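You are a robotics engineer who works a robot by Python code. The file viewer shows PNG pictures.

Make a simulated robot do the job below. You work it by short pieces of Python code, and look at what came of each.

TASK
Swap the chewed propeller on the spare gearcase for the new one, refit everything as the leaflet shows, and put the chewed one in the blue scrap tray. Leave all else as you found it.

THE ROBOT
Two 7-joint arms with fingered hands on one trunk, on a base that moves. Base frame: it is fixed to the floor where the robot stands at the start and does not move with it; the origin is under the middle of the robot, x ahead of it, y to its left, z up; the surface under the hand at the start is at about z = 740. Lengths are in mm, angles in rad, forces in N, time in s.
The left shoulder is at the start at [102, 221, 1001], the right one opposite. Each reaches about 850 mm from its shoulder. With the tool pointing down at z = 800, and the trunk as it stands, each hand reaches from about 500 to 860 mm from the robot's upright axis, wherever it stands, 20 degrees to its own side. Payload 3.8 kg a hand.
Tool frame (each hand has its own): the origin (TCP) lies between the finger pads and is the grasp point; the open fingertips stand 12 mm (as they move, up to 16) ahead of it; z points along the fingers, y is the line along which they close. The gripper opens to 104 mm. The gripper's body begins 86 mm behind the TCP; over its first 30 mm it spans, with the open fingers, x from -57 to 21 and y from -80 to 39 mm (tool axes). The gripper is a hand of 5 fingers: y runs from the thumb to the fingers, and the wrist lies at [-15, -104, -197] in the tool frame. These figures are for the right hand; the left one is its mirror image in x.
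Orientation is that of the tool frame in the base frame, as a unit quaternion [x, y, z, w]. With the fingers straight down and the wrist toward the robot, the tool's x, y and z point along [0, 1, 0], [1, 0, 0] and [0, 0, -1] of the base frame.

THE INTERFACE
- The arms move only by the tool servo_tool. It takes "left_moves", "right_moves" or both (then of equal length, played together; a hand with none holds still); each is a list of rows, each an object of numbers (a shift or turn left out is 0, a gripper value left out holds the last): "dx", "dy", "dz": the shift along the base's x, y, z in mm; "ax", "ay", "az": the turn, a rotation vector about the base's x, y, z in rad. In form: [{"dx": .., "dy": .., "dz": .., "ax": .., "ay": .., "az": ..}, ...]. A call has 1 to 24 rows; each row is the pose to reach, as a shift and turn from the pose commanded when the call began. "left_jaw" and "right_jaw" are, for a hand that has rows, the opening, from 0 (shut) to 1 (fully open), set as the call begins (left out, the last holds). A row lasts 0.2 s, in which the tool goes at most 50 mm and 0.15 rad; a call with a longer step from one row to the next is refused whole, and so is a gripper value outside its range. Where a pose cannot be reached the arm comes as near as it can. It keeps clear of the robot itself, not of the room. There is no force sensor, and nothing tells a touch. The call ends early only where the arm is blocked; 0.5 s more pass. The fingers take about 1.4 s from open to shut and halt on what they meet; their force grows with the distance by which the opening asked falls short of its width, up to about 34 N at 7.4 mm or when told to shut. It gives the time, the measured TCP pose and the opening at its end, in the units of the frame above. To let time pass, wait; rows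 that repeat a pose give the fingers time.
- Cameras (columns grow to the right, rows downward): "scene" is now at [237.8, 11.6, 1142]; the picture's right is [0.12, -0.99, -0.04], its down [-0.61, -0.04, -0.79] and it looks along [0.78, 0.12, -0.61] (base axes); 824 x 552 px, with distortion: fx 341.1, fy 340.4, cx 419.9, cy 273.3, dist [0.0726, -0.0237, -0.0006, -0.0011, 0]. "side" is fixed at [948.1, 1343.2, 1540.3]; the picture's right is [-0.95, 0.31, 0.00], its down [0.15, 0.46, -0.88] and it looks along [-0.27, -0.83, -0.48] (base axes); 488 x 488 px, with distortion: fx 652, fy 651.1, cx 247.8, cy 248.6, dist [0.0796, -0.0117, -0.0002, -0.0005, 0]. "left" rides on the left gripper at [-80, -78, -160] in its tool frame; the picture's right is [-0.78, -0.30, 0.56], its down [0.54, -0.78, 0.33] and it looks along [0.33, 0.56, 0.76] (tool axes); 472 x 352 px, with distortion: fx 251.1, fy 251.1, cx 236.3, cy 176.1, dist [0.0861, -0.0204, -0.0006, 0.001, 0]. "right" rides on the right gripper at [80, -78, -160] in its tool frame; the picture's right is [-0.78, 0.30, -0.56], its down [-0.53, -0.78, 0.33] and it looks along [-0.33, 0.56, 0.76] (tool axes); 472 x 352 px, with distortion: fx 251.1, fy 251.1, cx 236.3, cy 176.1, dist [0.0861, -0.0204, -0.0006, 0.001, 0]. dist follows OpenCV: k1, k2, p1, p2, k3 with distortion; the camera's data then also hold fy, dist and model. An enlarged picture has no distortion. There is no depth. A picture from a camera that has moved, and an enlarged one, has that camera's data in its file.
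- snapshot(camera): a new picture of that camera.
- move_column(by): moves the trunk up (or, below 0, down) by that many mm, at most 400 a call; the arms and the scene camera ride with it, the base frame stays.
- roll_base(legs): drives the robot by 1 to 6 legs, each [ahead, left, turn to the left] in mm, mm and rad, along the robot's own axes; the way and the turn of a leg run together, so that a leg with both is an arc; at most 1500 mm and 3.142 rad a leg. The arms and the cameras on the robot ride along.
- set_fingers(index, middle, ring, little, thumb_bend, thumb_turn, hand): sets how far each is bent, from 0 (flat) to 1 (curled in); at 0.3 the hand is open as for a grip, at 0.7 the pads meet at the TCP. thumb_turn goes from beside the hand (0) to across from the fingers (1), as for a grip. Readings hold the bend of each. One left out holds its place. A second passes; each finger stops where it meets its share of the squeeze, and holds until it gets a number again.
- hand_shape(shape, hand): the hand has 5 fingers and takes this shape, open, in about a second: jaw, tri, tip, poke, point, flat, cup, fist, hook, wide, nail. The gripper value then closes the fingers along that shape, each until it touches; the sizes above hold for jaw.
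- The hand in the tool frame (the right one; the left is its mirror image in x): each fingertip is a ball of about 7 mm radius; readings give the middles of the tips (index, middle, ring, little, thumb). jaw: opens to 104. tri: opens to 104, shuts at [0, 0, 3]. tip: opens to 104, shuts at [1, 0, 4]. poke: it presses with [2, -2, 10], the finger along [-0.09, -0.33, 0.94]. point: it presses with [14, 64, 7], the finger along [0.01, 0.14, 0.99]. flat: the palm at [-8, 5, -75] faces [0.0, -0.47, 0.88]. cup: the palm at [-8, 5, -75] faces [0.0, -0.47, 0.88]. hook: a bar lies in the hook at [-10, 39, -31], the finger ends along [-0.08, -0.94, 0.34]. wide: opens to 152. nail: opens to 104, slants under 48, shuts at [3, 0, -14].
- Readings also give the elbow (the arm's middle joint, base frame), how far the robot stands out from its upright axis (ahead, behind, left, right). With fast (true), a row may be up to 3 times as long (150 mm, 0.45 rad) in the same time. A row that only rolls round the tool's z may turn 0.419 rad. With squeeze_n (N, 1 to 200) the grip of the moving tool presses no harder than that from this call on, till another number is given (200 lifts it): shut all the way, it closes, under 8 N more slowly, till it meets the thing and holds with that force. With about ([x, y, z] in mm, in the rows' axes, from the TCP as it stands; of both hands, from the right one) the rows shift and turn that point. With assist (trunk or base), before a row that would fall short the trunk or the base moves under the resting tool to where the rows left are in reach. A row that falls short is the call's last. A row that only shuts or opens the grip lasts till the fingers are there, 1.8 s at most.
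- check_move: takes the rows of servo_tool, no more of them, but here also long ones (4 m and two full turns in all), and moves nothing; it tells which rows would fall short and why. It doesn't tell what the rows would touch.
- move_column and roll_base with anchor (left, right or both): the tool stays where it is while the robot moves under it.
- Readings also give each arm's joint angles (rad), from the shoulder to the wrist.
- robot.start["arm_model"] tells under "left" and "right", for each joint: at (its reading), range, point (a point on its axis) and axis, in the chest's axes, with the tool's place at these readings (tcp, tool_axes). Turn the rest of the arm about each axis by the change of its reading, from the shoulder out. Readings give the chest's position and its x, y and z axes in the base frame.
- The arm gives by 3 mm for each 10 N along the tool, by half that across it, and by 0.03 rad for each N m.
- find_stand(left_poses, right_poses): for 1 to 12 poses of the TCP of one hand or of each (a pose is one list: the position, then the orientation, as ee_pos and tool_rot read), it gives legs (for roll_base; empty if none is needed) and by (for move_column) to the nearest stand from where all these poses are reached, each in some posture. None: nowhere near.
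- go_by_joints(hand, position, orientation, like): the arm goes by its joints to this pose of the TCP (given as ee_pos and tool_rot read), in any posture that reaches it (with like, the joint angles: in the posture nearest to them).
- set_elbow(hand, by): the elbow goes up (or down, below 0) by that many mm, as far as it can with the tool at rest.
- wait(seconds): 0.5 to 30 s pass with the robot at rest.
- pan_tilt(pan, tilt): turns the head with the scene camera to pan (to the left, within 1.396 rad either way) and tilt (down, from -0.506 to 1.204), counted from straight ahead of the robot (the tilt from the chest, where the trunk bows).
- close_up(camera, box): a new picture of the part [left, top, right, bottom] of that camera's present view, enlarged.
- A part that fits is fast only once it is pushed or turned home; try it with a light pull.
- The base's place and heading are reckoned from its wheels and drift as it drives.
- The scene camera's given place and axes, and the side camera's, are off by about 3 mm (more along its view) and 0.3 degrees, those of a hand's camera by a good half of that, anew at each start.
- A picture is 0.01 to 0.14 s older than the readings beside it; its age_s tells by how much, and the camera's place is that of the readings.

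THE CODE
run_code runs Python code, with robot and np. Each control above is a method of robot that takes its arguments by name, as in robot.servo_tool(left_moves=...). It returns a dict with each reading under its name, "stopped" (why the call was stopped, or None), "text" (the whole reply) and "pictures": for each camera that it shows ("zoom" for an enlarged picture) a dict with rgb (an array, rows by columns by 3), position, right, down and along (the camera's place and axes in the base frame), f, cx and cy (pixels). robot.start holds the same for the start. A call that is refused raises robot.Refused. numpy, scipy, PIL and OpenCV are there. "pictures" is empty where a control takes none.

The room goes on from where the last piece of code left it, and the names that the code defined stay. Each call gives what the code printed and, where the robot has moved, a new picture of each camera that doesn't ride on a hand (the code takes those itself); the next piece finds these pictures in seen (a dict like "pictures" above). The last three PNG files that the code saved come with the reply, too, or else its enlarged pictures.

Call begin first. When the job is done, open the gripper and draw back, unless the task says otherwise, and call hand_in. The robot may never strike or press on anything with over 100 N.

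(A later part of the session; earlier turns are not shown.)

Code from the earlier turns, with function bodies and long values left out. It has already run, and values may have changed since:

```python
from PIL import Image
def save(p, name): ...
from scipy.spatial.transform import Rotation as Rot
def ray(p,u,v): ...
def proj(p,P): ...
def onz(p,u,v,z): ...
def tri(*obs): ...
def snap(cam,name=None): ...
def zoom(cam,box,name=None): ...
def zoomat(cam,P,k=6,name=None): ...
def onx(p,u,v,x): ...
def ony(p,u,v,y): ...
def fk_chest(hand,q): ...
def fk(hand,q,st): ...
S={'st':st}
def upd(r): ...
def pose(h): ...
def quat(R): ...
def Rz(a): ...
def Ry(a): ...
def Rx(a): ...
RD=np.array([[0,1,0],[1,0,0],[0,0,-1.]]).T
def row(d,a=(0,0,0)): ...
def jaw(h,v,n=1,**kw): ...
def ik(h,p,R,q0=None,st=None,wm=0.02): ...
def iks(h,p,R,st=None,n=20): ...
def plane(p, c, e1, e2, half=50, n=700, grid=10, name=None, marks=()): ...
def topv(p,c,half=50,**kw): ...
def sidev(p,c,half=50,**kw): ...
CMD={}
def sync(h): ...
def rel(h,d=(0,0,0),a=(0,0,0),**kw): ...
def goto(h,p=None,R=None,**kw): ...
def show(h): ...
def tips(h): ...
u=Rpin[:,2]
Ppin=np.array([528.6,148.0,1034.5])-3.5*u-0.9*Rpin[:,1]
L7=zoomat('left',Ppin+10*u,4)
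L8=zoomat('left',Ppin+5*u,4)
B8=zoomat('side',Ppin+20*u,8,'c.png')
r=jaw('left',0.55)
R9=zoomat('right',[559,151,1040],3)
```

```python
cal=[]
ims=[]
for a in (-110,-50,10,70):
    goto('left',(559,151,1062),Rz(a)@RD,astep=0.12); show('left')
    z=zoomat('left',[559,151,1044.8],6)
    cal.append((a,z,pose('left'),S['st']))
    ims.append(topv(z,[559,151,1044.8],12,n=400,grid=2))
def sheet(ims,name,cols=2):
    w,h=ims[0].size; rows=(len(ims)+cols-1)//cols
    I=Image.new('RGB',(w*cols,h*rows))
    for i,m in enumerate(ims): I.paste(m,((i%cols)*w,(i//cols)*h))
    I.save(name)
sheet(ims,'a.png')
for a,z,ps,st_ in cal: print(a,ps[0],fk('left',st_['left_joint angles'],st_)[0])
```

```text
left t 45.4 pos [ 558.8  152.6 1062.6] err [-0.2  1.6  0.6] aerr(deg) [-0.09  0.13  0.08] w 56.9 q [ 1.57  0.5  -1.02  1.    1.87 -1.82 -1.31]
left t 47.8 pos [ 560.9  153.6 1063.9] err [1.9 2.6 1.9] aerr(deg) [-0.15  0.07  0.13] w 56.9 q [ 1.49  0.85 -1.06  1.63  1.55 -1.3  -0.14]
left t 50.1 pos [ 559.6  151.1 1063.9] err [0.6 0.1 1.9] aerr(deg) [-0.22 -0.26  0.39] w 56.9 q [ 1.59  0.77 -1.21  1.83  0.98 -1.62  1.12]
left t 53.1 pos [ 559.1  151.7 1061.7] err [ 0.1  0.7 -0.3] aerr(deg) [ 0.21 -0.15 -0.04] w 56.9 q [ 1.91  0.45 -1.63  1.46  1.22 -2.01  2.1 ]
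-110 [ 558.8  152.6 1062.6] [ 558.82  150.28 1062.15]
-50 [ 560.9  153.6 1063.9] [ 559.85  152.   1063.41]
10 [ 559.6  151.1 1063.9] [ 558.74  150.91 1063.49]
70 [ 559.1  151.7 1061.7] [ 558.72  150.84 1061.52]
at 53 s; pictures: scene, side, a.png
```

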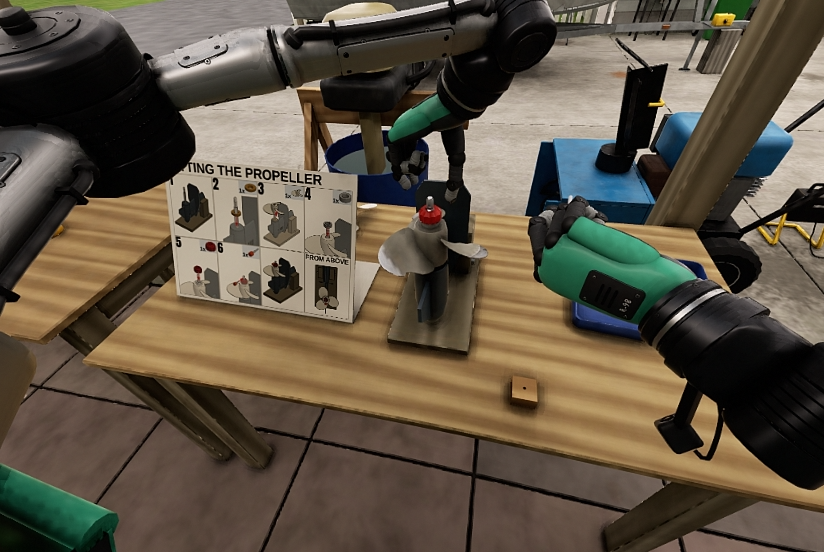

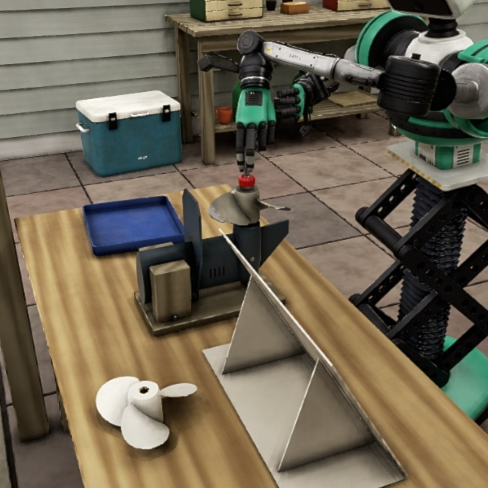

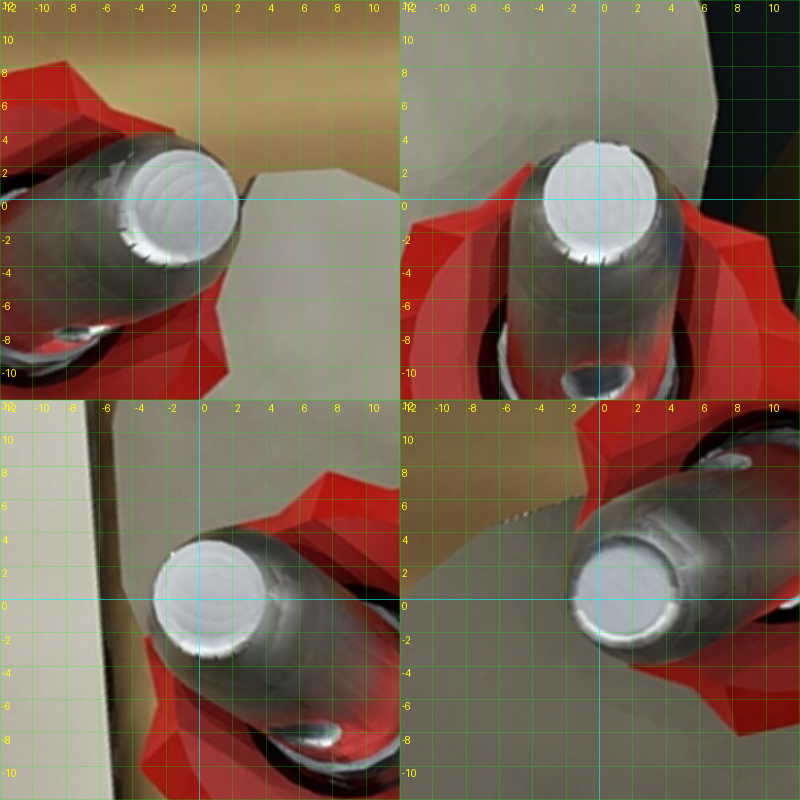

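```python
SH=np.array([559.0,150.6])
def at_axis(c,z,a,off=0.9):
    R=Rz(a)@RD; p=np.array([c[0],c[1],z])-off*R[:,1]; return p,R
def path(h,poses,**kw):
    # poses: list of (p,R) absolute, each a row
    for i in range(0,len(poses),24):
        p0,R0=CMD[h]; ch=poses[i:i+24]
        rows=[row(p-p0,Rot.from_matrix(R@R0.T).as_rotvec()) for p,R in ch]
        r=upd(robot.servo_tool(**{h+'_moves':rows},**kw))
        if r.get('stopped'): sync(h); print(r['text'][:300]); return r
        CMD[h]=[ch[-1][0].copy(),ch[-1][1].copy()]
    return r
def turn(c,z0,z1,a0,a1,step=7,off=0.9,**kw):
    n=int(np.ceil(abs(a1-a0)/step))
    return path('left',[at_axis(c,z0+(z1-z0)*(i+1)/n,a0+(a1-a0)*(i+1)/n,off) for i in range(n)],**kw)
def yaw(h='left'):
    R=pose(h)[1]; return np.degrees(np.arctan2(R[1,1],R[0,1]))
turn(SH,1062,1062,70,-100,step=8)
goto('left',*at_axis(SH,1019.5,-100),step=10); show('left')
R9=zoomat('right',[559,151,1025],4)
sidev(R9,[559,151,1020],45,grid=5,name='a.png')
r=jaw('left',0.0,squeeze_n=34); show('left'); print(r['left_fingertips'])
R9=zoomat('right',[559,151,1025],4)
sidev(R9,[559,151,1020],45,grid=5,name='b.png')
zoomat('left',[559,151,1020],3,'c.png')
```

```text
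left t 59.5 pos [ 559.4  151.7 1019.3] err [ 0.24  0.21 -0.2 ] aerr(deg) [ 0.11 -0.01 -0.1 ] w 56.9 q [ 1.64  0.66 -1.35  1.15  2.07 -1.52 -1.23]
sidev right = [0.751, -0.661, 0.0]
left t 61.7 pos [ 561.9  150.7 1020.2] err [ 2.74 -0.79  0.7 ] aerr(deg) [ 0.22 -0.13  0.13] w 20.8 q [ 1.64  0.66 -1.35  1.15  2.07 -1.51 -1.23]
[[-11.0, 20.2, 4.4], [7.8, 18.7, 4.8], [23.6, -6.7, -61.8], [36.4, -6.6, -67.0], [-1.1, -18.2, 2.5]]
sidev right = [0.753, -0.658, 0.0]
at 62 s; pictures: scene, side, a.png, b.png, c.png
```

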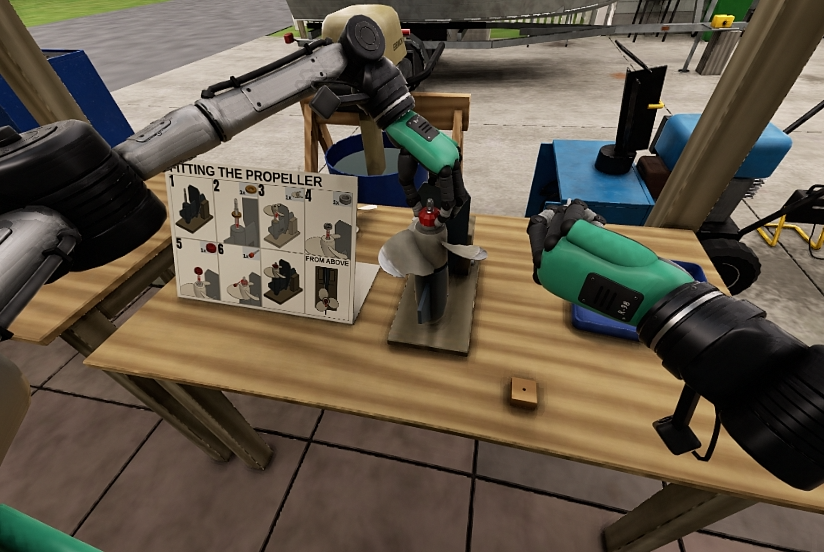

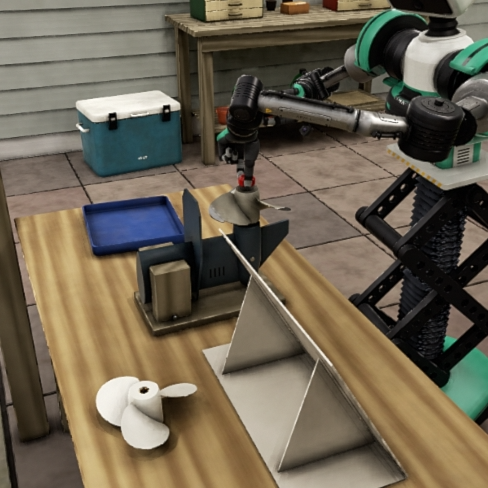

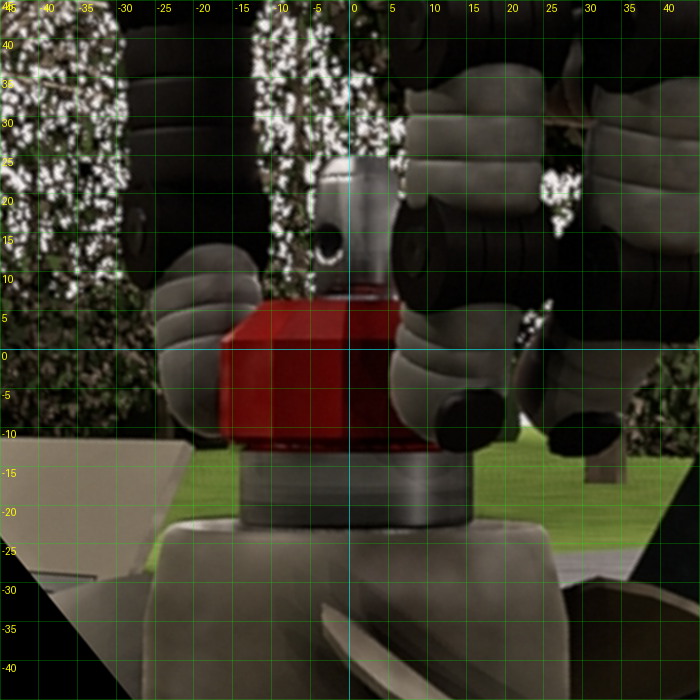

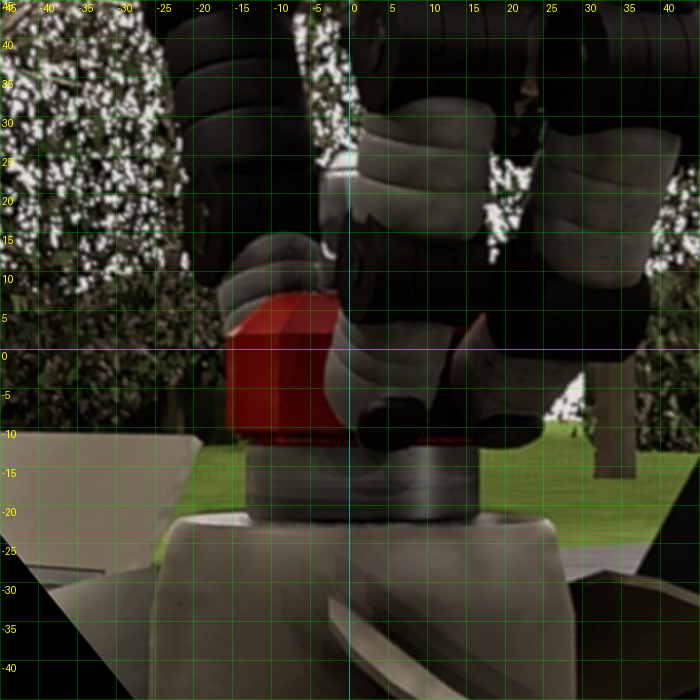

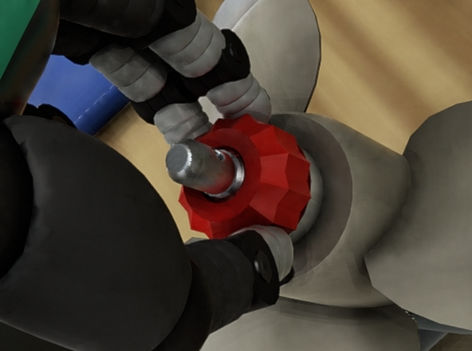

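```python
Ln0=zoomat('left',[559,151,1020],3)
turn(SH,1019.5,1019.7,-100,-65,step=4); show('left'); print(S['st']['left_fingertips'])
Ln1=zoomat('left',[559,151,1020],3,'c.png')
sheet([topv(Ln0,[*SH,1021],35,n=450,grid=5),topv(Ln1,[*SH,1021],35,n=450,grid=5)],'a.png')
B9=zoomat('side',[559,151,1000],5,'b.png')
```

```text
left t 64.0 pos [ 562.4  155.  1018.3] err [ 3.78  3.58 -1.4 ] aerr(deg) [-0.06 -0.25  0.29] w 20.6 q [ 1.69  0.88 -1.46  1.53  1.88 -1.12 -0.54]
[[-2.4, 21.4, 3.6], [9.5, 13.3, 3.5], [25.8, -5.4, -66.3], [36.8, -5.7, -71.0], [-8.7, -17.4, 1.6]]
at 64 s; pictures: scene, side, c.png, a.png, b.png
```

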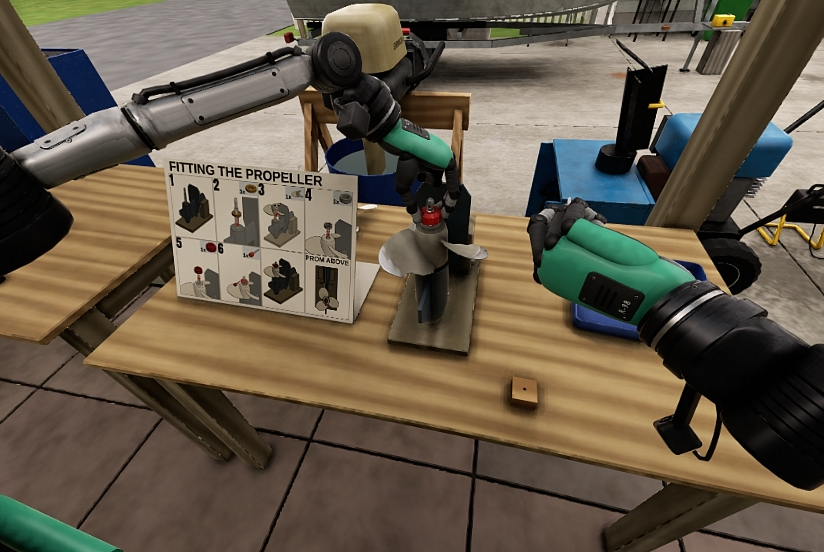

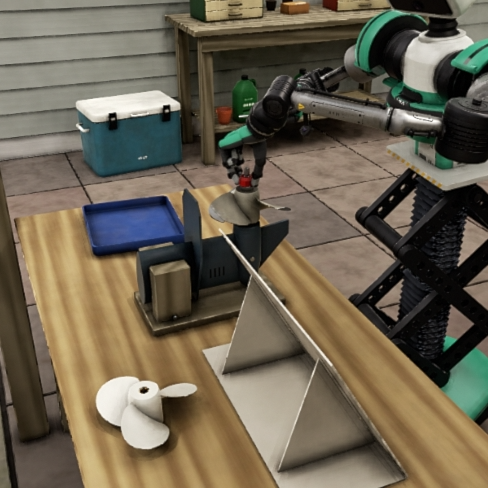

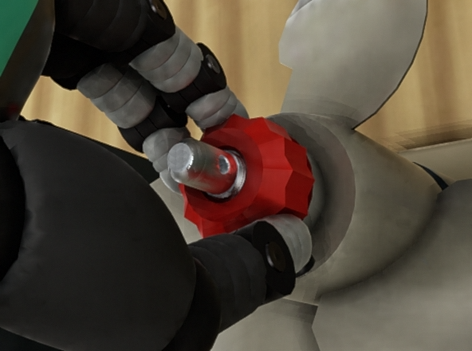

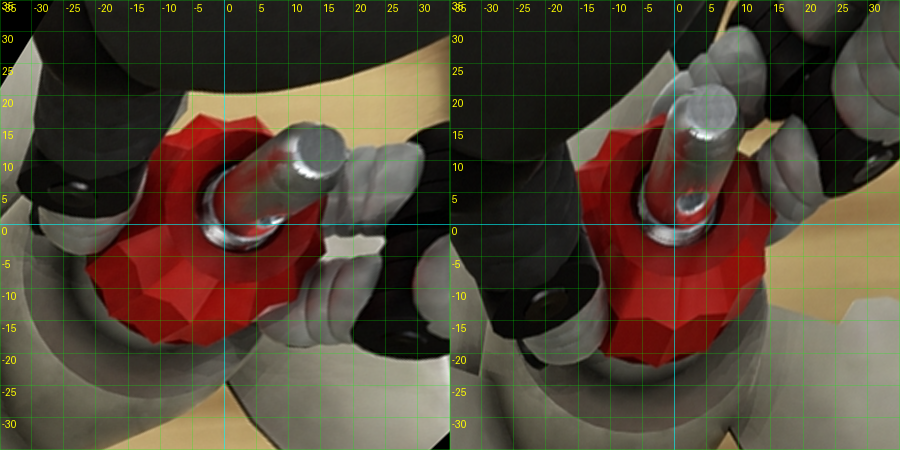

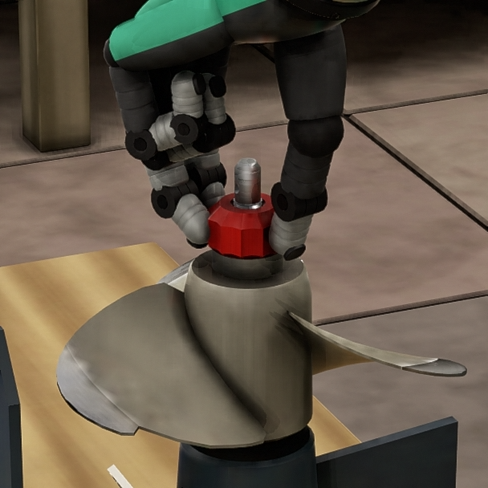

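```python
def sideN(): return zoomat('side',[559,151,1015],8)
def sv(p,c=(560.5,151,1010),half=28,n=450):
    d=np.array(c,float)-p['position']; d[2]=0; d/=np.linalg.norm(d); e1=np.array([d[1],-d[0],0])
    return plane(p,c,e1,(0,0,1),half,n=n,grid=0)
b0=sideN()
turn(SH,1019.7,1019.8,-65,-55,step=3); show('left'); print(S['st']['left_fingertips'])
b1=sideN()
turn(SH,1019.8,1019.9,-55,-45,step=3); show('left'); print(S['st']['left_fingertips'])
b2=sideN()
sheet([sv(B8),sv(b0),sv(b1),sv(b2)],'a.png')
Ln2=zoomat('left',[559,151,1020],3,'c.png')
```

```text
left t 65.4 pos [ 561.5  153.6 1018.8] err [ 3.02  2.26 -1.  ] aerr(deg) [ 0.03 -0.47 -0.09] w 17.6 q [ 1.71  0.92 -1.49  1.62  1.76 -1.05 -0.3 ]
[[-14.7, 17.2, 3.3], [7.5, 18.3, 3.0], [25.8, -5.4, -66.3], [36.8, -5.7, -71.0], [3.1, -18.3, 2.1]]
left t 66.7 pos [ 559.9  154.4 1018.5] err [ 1.54  3.16 -1.4 ] aerr(deg) [-0.06 -0.15  0.39] w 18.6 q [ 1.74  0.94 -1.52  1.69  1.63 -1.02 -0.03]
[[-10.9, 18.9, 3.7], [11.0, 13.6, 2.5], [25.8, -5.4, -66.3], [36.8, -5.7, -71.0], [6.1, -15.8, 0.8]]
at 67 s; pictures: scene, side, a.png, c.png
```

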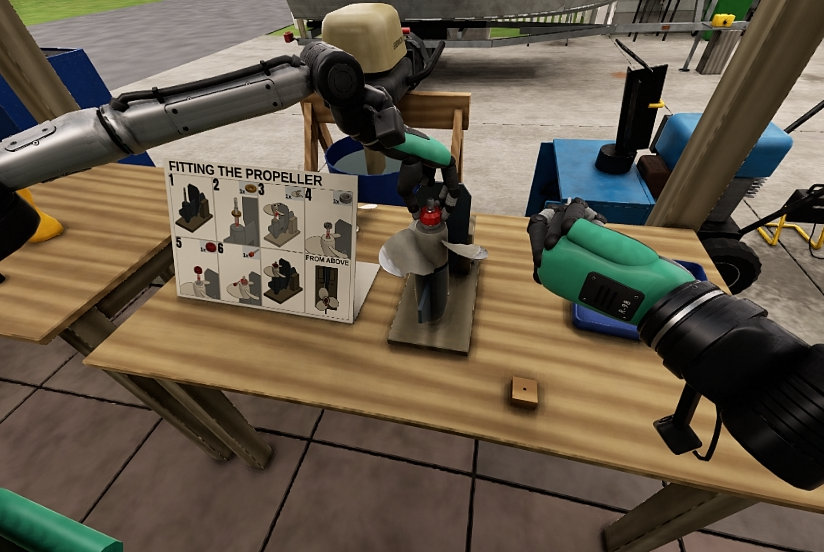

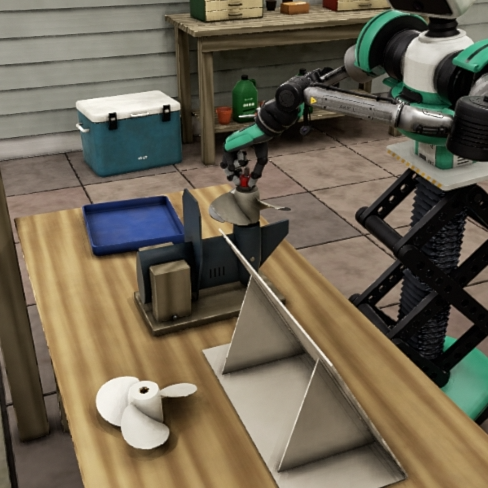

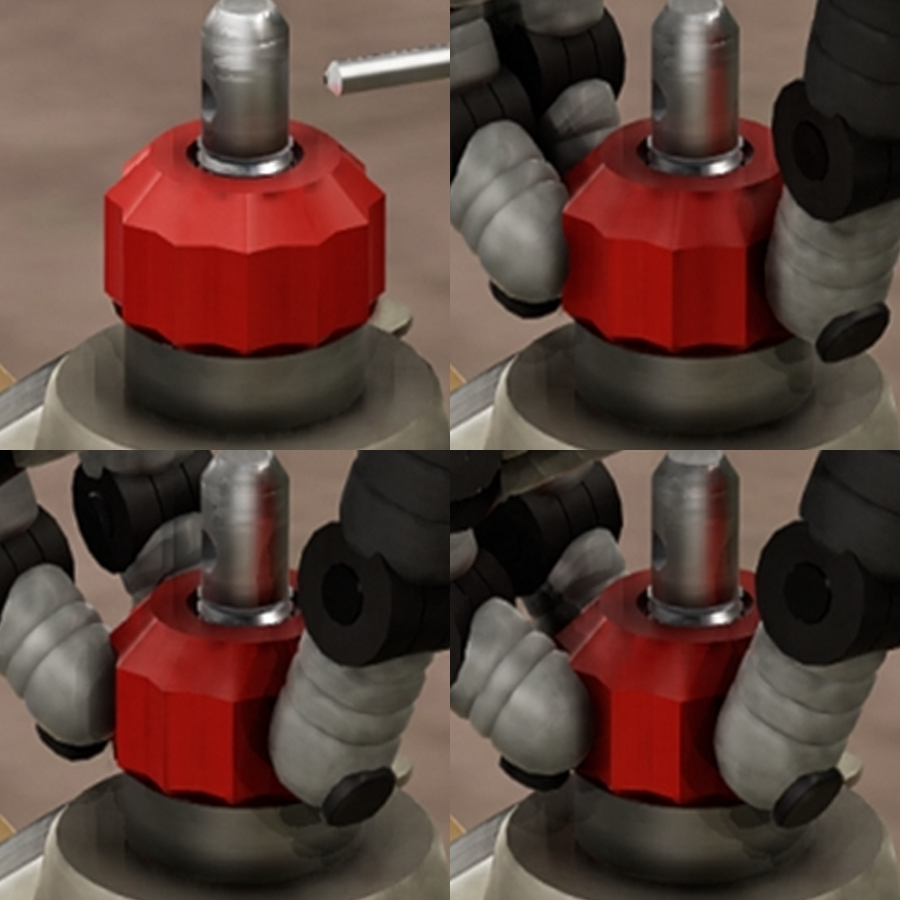

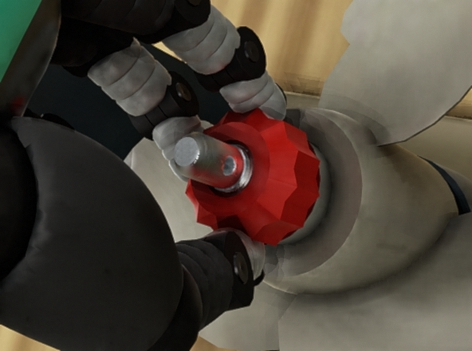

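```python
def rview(c=(559,151,1020),half=30,n=450,k=5):
    p=zoomat('right',c,k)
    d=np.array(c,float)-p['position']; d[2]=0; d/=np.linalg.norm(d); e1=np.array([d[1],-d[0],0])
    return plane(p,c,e1,(0,0,1),half,n=n,grid=5)
r=jaw('left',0.55); show('left'); print(r['left_fingertips'])
turn(SH,1019.9,1020.3,-45,-100,step=8); show('left')
v0=rview()
r=jaw('left',0.0,squeeze_n=14); show('left'); print(r['left_fingertips'])
ims=[sv(sideN(),n=300)]
a=-100
for i in range(5):
    turn(SH,1020.3,1020.3,a,a+8,step=4); a+=8; show('left'); print(S['st']['left_fingertips'])
    ims.append(sv(sideN(),n=300))
sheet(ims,'a.png',3)
sheet([v0,rview()],'b.png')
```

```text
left t 68.5 pos [ 558.6  151.2 1020. ] err [ 0.24 -0.04  0.1 ] aerr(deg) [-0.15  0.06  0.03] w 58.2 q [ 1.74  0.94 -1.51  1.69  1.64 -1.02 -0.03]
[[-9.1, 36.6, 4.1], [8.4, 36.5, 3.8], [24.7, -5.8, -56.2], [36.3, -8.3, -62.9], [-0.2, -37.5, 1.9]]
left t 70.3 pos [ 559.5  152.3 1020.2] err [ 0.34  0.81 -0.1 ] aerr(deg) [-0.34  0.03  0.02] w 57.7 q [ 1.66  0.66 -1.39  1.15  2.1  -1.5  -1.24]
left t 72.5 pos [ 558.7  150.7 1021. ] err [-0.46 -0.79  0.7 ] aerr(deg) [-0.34  0.03  0.02] w 23.8 q [ 1.66  0.66 -1.39  1.16  2.1  -1.5  -1.24]
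[[-9.1, 17.6, 4.1], [9.6, 18.6, 3.5], [24.8, -6.9, -62.8], [36.1, -8.2, -67.3], [0.5, -22.0, 2.3]]
left t 73.3 pos [ 558.4  150.7 1021.1] err [-0.63 -0.8   0.8 ] aerr(deg) [-0.34  0.12 -0.18] w 22.8 q [ 1.65  0.72 -1.39  1.24  2.07 -1.41 -1.1 ]
[[-9.1, 17.6, 4.1], [9.0, 19.6, 3.9], [24.8, -5.0, -65.0], [37.3, -5.7, -69.6], [0.4, -22.2, 2.6]]
left t 74.1 pos [ 558.2  150.6 1021. ] err [-0.71 -0.9   0.7 ] aerr(deg) [-0.47  0.2   0.07] w 22.8 q [ 1.65  0.78 -1.39  1.34  2.03 -1.32 -0.94]
[[-9.1, 17.6, 4.1], [9.0, 19.6, 3.9], [24.8, -5.0, -65.0], [37.3, -5.7, -69.6], [0.4, -22.2, 2.6]]
left t 74.9 pos [ 558.4  150.7 1021.1] err [-0.38 -0.77  0.8 ] aerr(deg) [-0.34 -0.04 -0.22] w 22.8 q [ 1.65  0.82 -1.4   1.42  1.98 -1.23 -0.78]
[[-9.1, 17.6, 4.1], [9.0, 19.6, 3.9], [24.8, -5.0, -65.0], [37.3, -5.7, -69.6], [0.4, -22.2, 2.6]]
left t 75.5 pos [ 558.7  150.5 1021.2] err [ 0.04 -0.93  0.9 ] aerr(deg) [-0.23 -0.04 -0.32] w 22.9 q [ 1.67  0.86 -1.44  1.49  1.92 -1.14 -0.62]
[[-9.1, 17.6, 4.1], [8.9, 18.2, 4.0], [25.2, -4.3, -65.8], [37.7, -5.5, -70.6], [0.3, -21.5, 3.1]]
left t 76.2 pos [ 558.6  150.6 1021.2] err [ 0.05 -0.78  0.9 ] aerr(deg) [-0.3 -0.2 -0.2] w 22.9 q [ 1.68  0.9  -1.46  1.57  1.83 -1.08 -0.43]
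[[-9.1, 17.6, 4.1], [8.9, 18.2, 4.0], [25.2, -4.3, -65.8], [37.7, -5.5, -70.6], [0.3, -21.5, 3.1]]
at 76 s; pictures: scene, side, a.png, b.png
```

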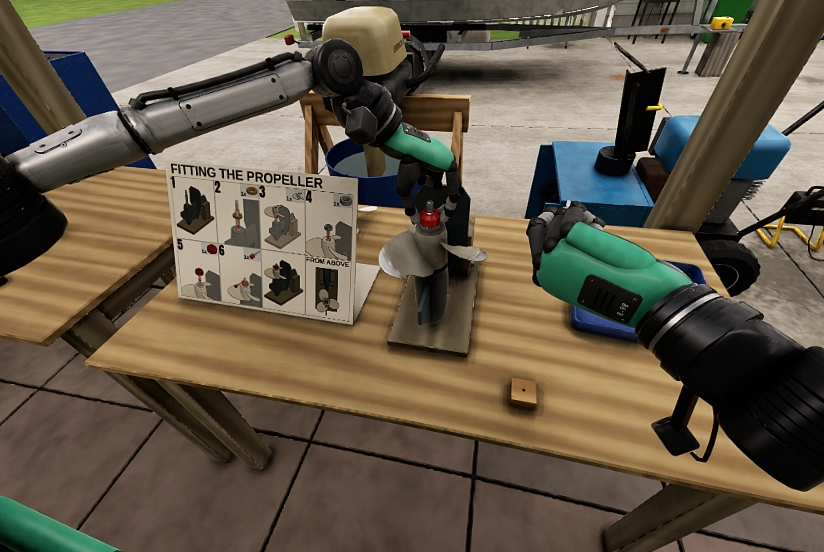

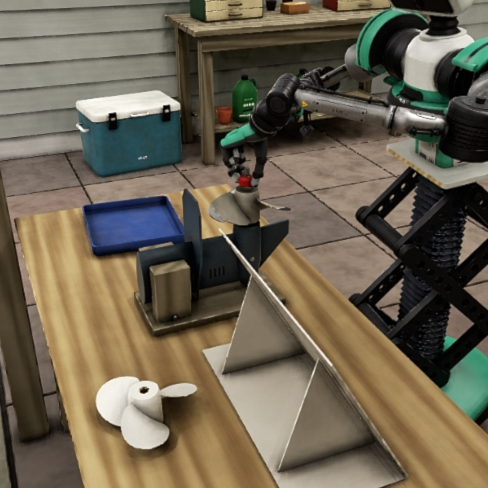

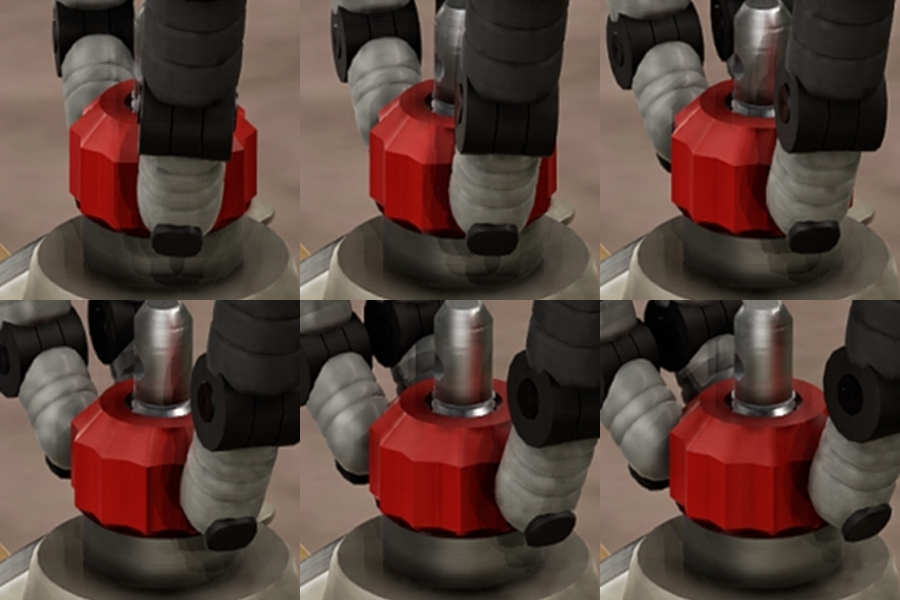

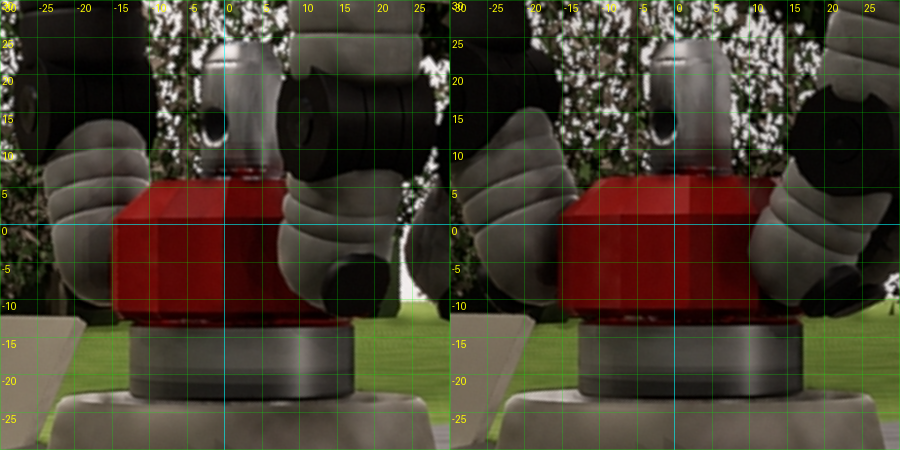

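```python
turn(SH,1020.3,1020.8,-60,60,step=7); show('left'); print(S['st']['left_fingertips'])
r=jaw('left',0.47)
turn(SH,1020.8,1020.8,60,-60,step=8)
v1=rview()
turn(SH,1020.8,1020.8,-60,-100,step=8)
r=jaw('left',0.0,squeeze_n=14); show('left')
turn(SH,1020.8,1021.8,-100,60,step=7); show('left'); print(S['st']['left_fingertips'])
r=jaw('left',0.47)
turn(SH,1021.8,1021.8,60,-60,step=8)
v2=rview()
sheet([v1,v2],'b.png')
TOT=50+160+160
```

```text
left t 80.3 pos [ 559.1  150.7 1021.3] err [0.55 0.88 0.5 ] aerr(deg) [ 0.08 -0.14  0.2 ] w 24.3 q [ 1.89  0.52 -1.7   1.58  1.18 -1.86  2.03]
[[-9.8, 17.3, 4.0], [8.9, 18.2, 4.0], [25.2, -4.3, -65.8], [37.7, -5.5, -70.6], [0.3, -21.5, 3.1]]
left t 88.9 pos [ 559.8  150.1 1021.3] err [ 0.64 -1.39  0.5 ] aerr(deg) [-0.13 -0.22  0.36] w 25.0 q [ 1.67  0.67 -1.4   1.16  2.11 -1.49 -1.24]
left t 93.9 pos [ 558.4  152.  1022.6] err [-0.15  2.18  0.8 ] aerr(deg) [ 0.19 -0.17  0.34] w 24.8 q [ 1.91  0.51 -1.72  1.58  1.2  -1.85  2.04]
[[-9.1, 18.3, 4.2], [10.2, 18.0, 3.6], [25.4, -2.7, -64.8], [37.1, -6.5, -69.6], [0.1, -20.8, 2.7]]
at 99 s; pictures: scene, side, b.png
```

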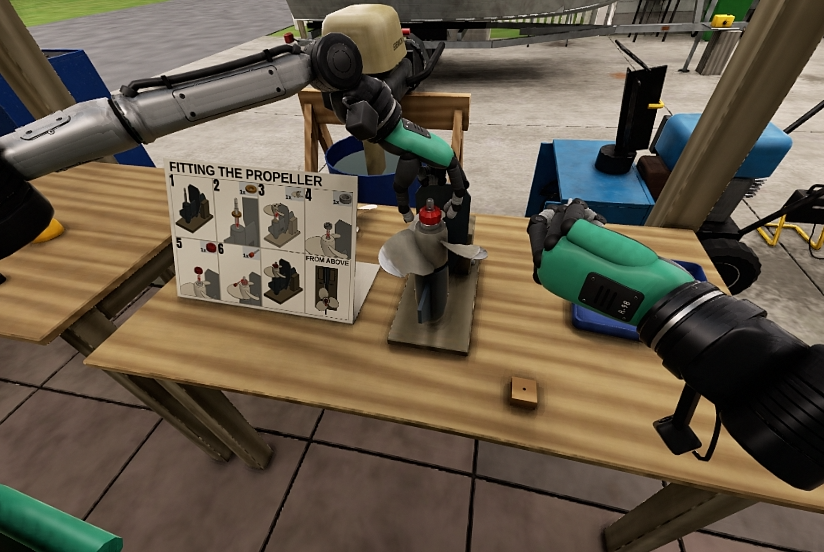

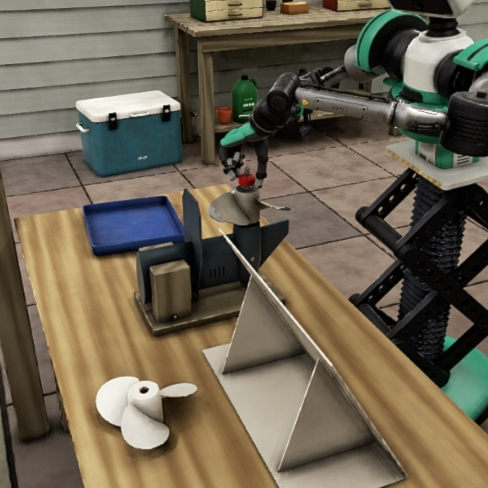

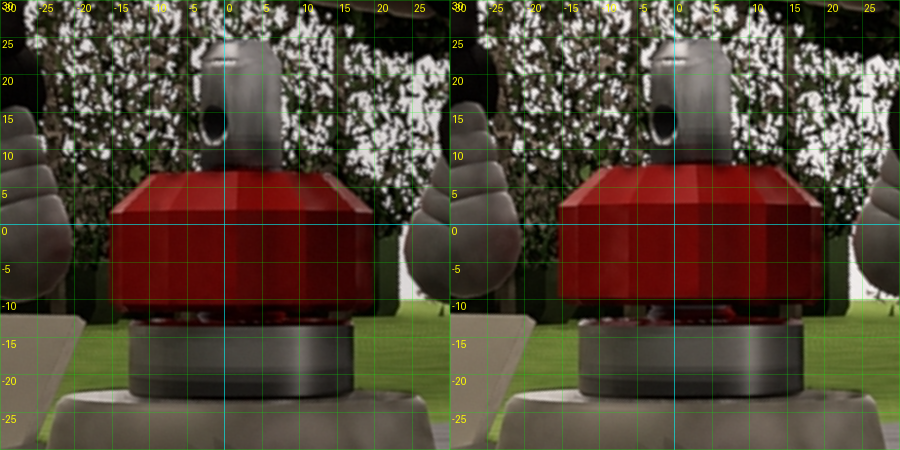

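```python
def nut_z():
    p=zoomat('right',(559,151,1025),5)
    c=np.array([559,151,1025.]); d=c-p['position']; d[2]=0; d/=np.linalg.norm(d); e1=np.array([d[1],-d[0],0])
    I=plane(p,c,e1,(0,0,1),30,n=450,grid=0); im=np.asarray(I).astype(int)
    red=(im[...,0]>2.2*im[...,1]+8)&(im[...,0]>25)
    rows=np.where(red.sum(1)>60)[0]
    z=lambda r_:1025+(224.5-r_)*60/450
    return (z(rows.min()),z(rows.max())) if len(rows) else None, I
ZN=1021.7
def stroke_off():
    global ZN,TOT
    turn(SH,ZN,ZN,round(yaw_cmd()),-100,step=8)
    jaw('left',0.0,squeeze_n=14)
    turn(SH,ZN,ZN+0.9,-100,50,step=7); ZN+=0.85; TOT+=150
    a,I0=nut_z()
    rel('left',(0,0,3.5),step=1.5,hold=1); show('left')
    b,I1=nut_z()
    print(TOT,np.round(a,1),np.round(b,1))
    free=b[0]-a[0]>1.7
    if not free:
        rel('left',(0,0,-3.5),step=2); jaw('left',0.47)
    return free,I0,I1
def yaw_cmd(h='left'):
    R=CMD[h][1]; return np.degrees(np.arctan2(R[1,1],R[0,1]))
ims=[]
for i in range(3):
    f,I0,I1=stroke_off(); ims+=[I0.resize((300,300)),I1.resize((300,300))]
    if f: break
sheet(ims,'a.png',2)
```

```text
left t 107.7 pos [ 558.4  149.6 1022.4] err [-0.02 -0.31 -3.7 ] aerr(deg) [ 0.15  0.07 -0.24] w 22.7 q [ 1.95  0.57 -1.75  1.66  1.18 -1.74  1.9 ]
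520 [1026.1 1010.3] [1026.5 1010.3]
left t 122.3 pos [ 558.3  151.3 1024.2] err [-0.12  1.39 -2.75] aerr(deg) [ 0.11 -0.04  0.01] w 24.5 q [ 1.94  0.56 -1.77  1.66  1.18 -1.73  1.92]
670 [1025.7 1010. ] [1026.  1009.1]
left t 136.6 pos [ 558.3  151.7 1025.3] err [-0.12  1.79 -2.5 ] aerr(deg) [ 0.07 -0.15  0.12] w 24.0 q [ 1.95  0.57 -1.78  1.66  1.18 -1.72  1.92]
820 [1026.5 1010.8] [1026.8 1010.8]
at 139 s; pictures: scene, side, a.png
```

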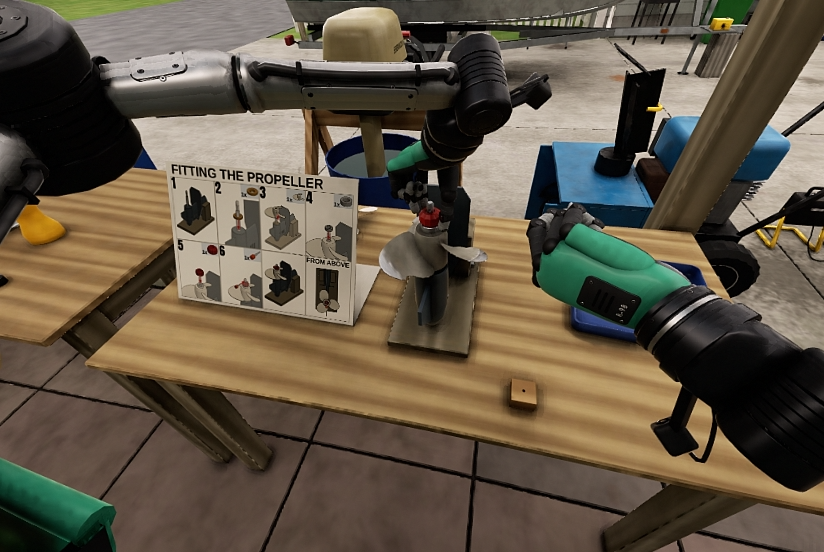

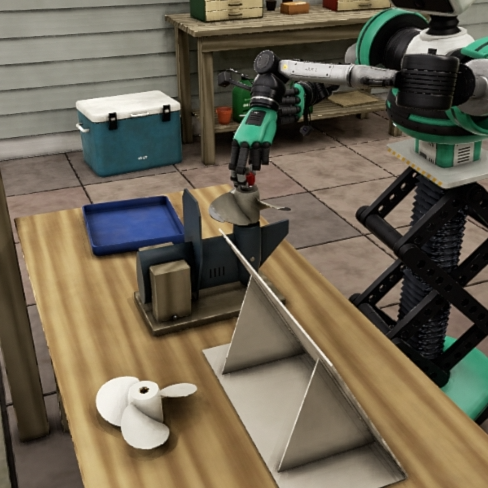

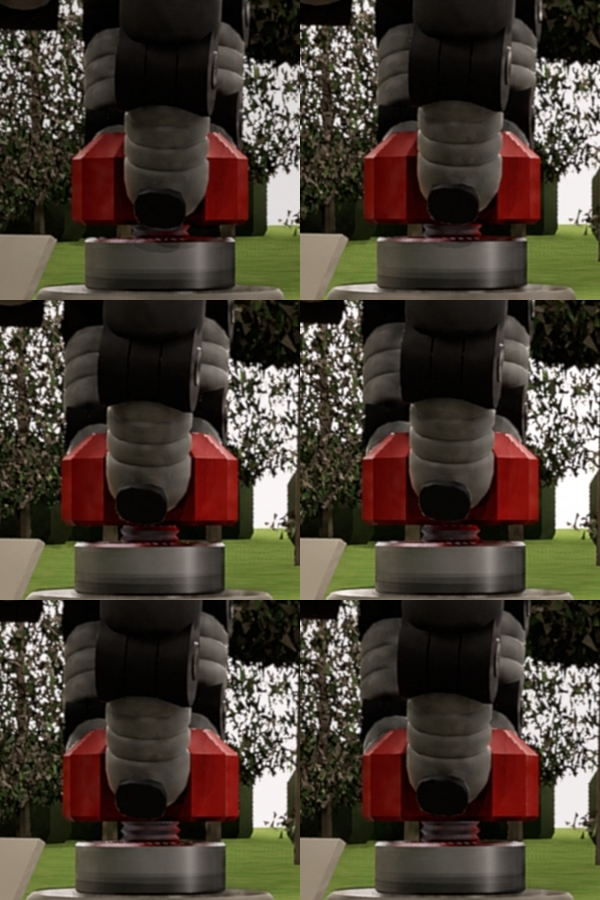

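```python
ims=[]
for i in range(4):
    f,I0,I1=stroke_off(); ims+=[I0.resize((300,300)),I1.resize((300,300))]
    if f: break
sheet(ims,'a.png',4); print(f,ZN)
```

```text
left t 150.8 pos [ 560.1  150.9 1026.8] err [ 1.68  0.99 -1.85] aerr(deg) [0.08 0.22 0.01] w 23.4 q [ 1.97  0.56 -1.82  1.65  1.21 -1.7   1.92]
970 [1027.3 1010.7] [1029.1 1012.3]
True 1025.1
at 151 s; pictures: scene, side, a.png
```

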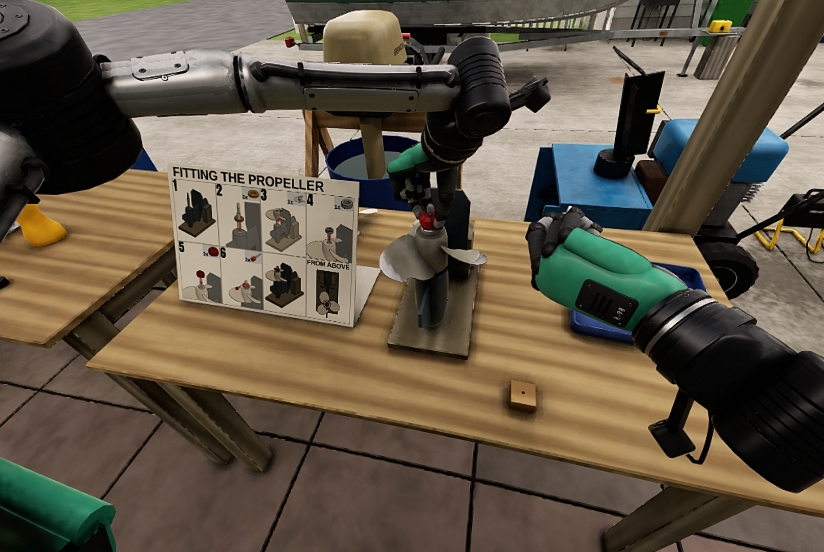

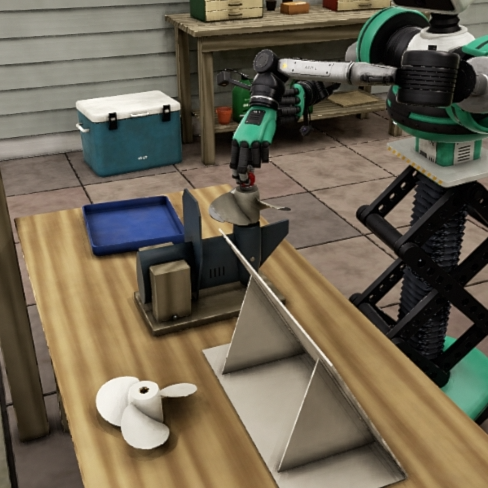

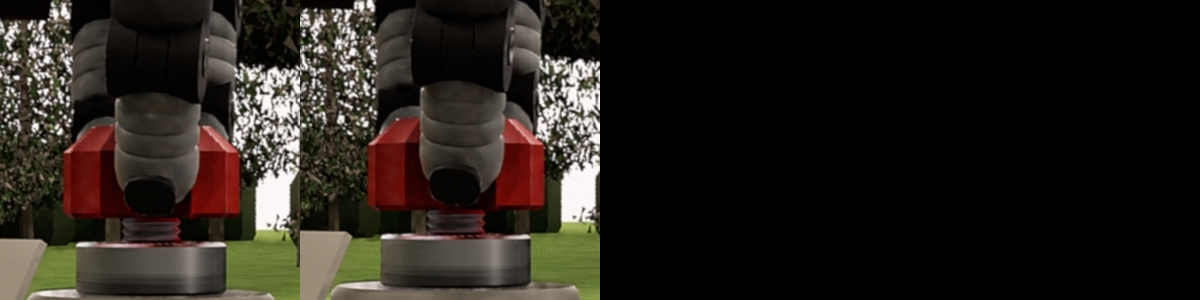

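```python
def gap():
    (a,b),I=nut_z()
    im=np.asarray(I).astype(float)
    # spacer/hub outline against the green lawn: hub top edge = lowest lawn row beside the spacer
    g=(im[...,1]>im[...,0]*1.08)&(im[...,1]>im[...,2]*1.5)
    red=(im[...,0]>2.2*im[...,1]+8)&(im[...,0]>25)
    cols=np.where(red[:340].sum(0)>30)[0]; c=int((cols.min()+cols.max())/2)
    out=[]
    for sgn in (-1,1):
        cs=slice(*sorted((c+sgn*70,c+sgn*100)))
        rr=np.where(red[:,cs].mean(1)>0.7)[0]
        r0=rr[np.r_[np.diff(rr)>2,True]][np.argmax(np.diff(np.r_[-1,np.where(np.r_[np.diff(rr)>2,True])[0]]))]
        gg=np.where(g[:,cs].mean(1)>0.5)[0]; gg=gg[gg>r0]
        out.append((gg.max()-r0)*60/450 if len(gg) else np.nan)
    return np.nanmean(out),I
print(gap()[0], S['st']['chest position'], S['st']['robot x, y, heading'])
rel('left',(0,0,-3.5),step=2); jaw('left',0.47)
def stroke_off():
    global ZN,TOT
    turn(SH,ZN,ZN,round(yaw_cmd()),-100,step=8)
    jaw('left',0.0,squeeze_n=14)
    turn(SH,ZN,ZN+0.9,-100,50,step=7); ZN+=0.85; TOT+=150
    a,I0=gap()
    rel('left',(0,0,3.5),step=1.5,hold=1); show('left')
    b,I1=gap()
    print(TOT,np.round(a,1),np.round(b,1))
    free=not (b-a<1.2)
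    if not free:
        rel('left',(0,0,-3.5),step=2); jaw('left',0.47)
    return free,I0,I1
ims=[]
for i in range(4):
    f,I0,I1=stroke_off(); ims+=[I0.resize((300,300)),I1.resize((300,300))]
    if f: break
sheet(ims,'a.png',4); print(f,ZN)
```

```text
4.2 [1.7, 0.8, 1185.0] [-2.2, 0.5, 0.0]
left t 165.1 pos [ 558.2  151.5 1027.1] err [-0.22  1.59 -2.4 ] aerr(deg) [ 0.08  0.22 -0.13] w 22.8 q [ 2.    0.55 -1.85  1.66  1.24 -1.68  1.93]
1120 5.1 4.5
left t 179.1 pos [ 557.5  151.3 1027.2] err [-0.92  1.39 -3.15] aerr(deg) [0.19 0.18 0.23] w 25.5 q [ 2.02  0.55 -1.87  1.66  1.25 -1.67  1.94]
1270 5.6 5.3
left t 193.6 pos [ 559.9  150.3 1028.8] err [ 1.48  0.39 -2.4 ] aerr(deg) [ 0.11 -0.04  0.01] w 25.8 q [ 2.05  0.53 -1.92  1.66  1.28 -1.64  1.94]
1420 6.2 6.6
left t 207.9 pos [ 558.2  152.  1031.9] err [-0.22  2.09 -0.15] aerr(deg) [ 0.43 -0.16  0.01] w 23.1 q [ 2.09  0.52 -1.95  1.66  1.31 -1.63  1.94]
1570 7.1 9.3
True 1028.4999999999995
at 208 s; pictures: scene, side, a.png
```

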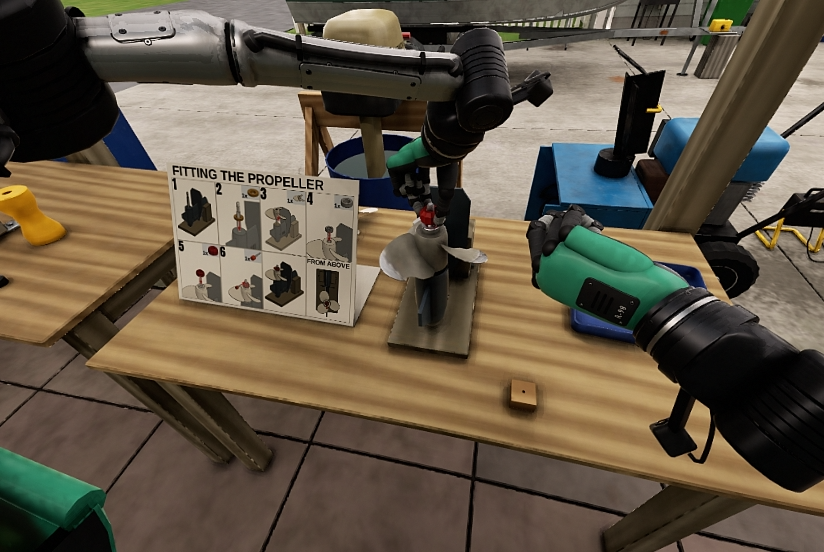

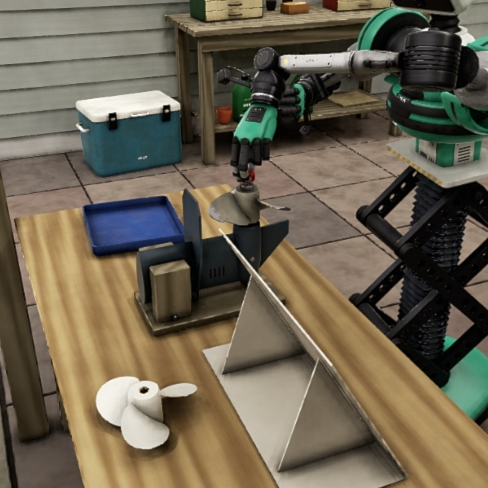

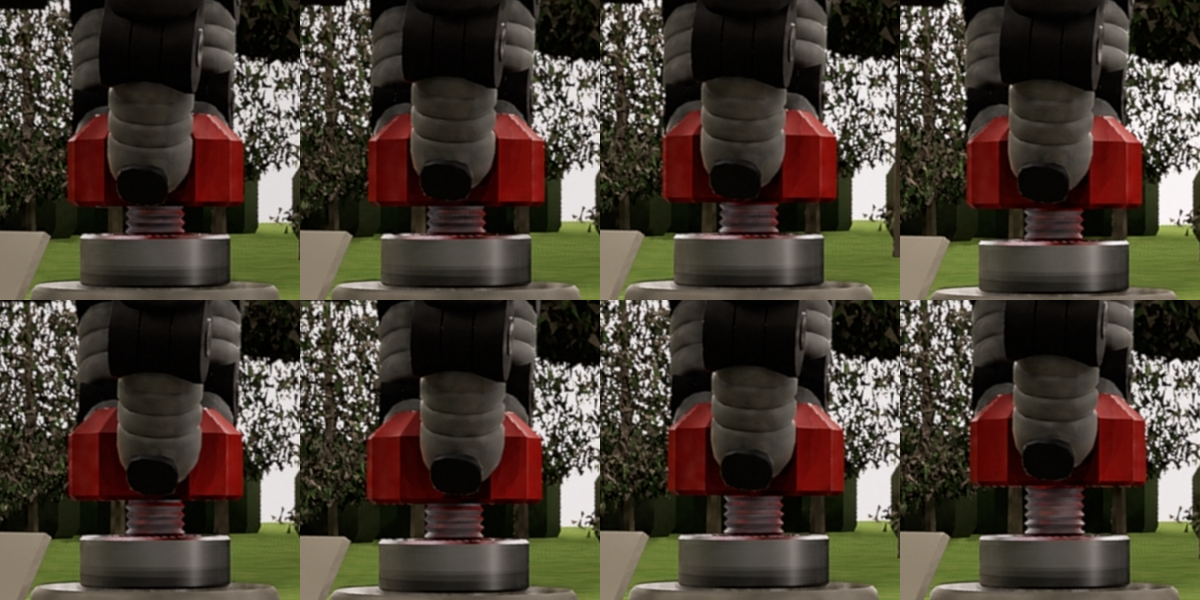

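```python
rel('left',(0,0,5),step=1.5,hold=1); show('left'); g,I0=gap(); print(g)
if g>11.5:
    rel('left',(0,0,40),step=3); show('left'); print(S['st']['left_fingertips'])
    I1=rview((559,151,1040),45,k=4)
    sheet([I0,I1],'a.png')
    LN=zoomat('left',CMD['left'][0]-[0,0,5],3,'b.png')
```

```text
left t 209.4 pos [ 559.3  151.4 1035.7] err [ 0.88  1.49 -1.35] aerr(deg) [0.   0.   0.12] w 23.9 q [ 2.1   0.53 -1.94  1.65  1.31 -1.63  1.93]
9.933333333333334
at 209 s; pictures: scene, side, 276_zoom.png
```

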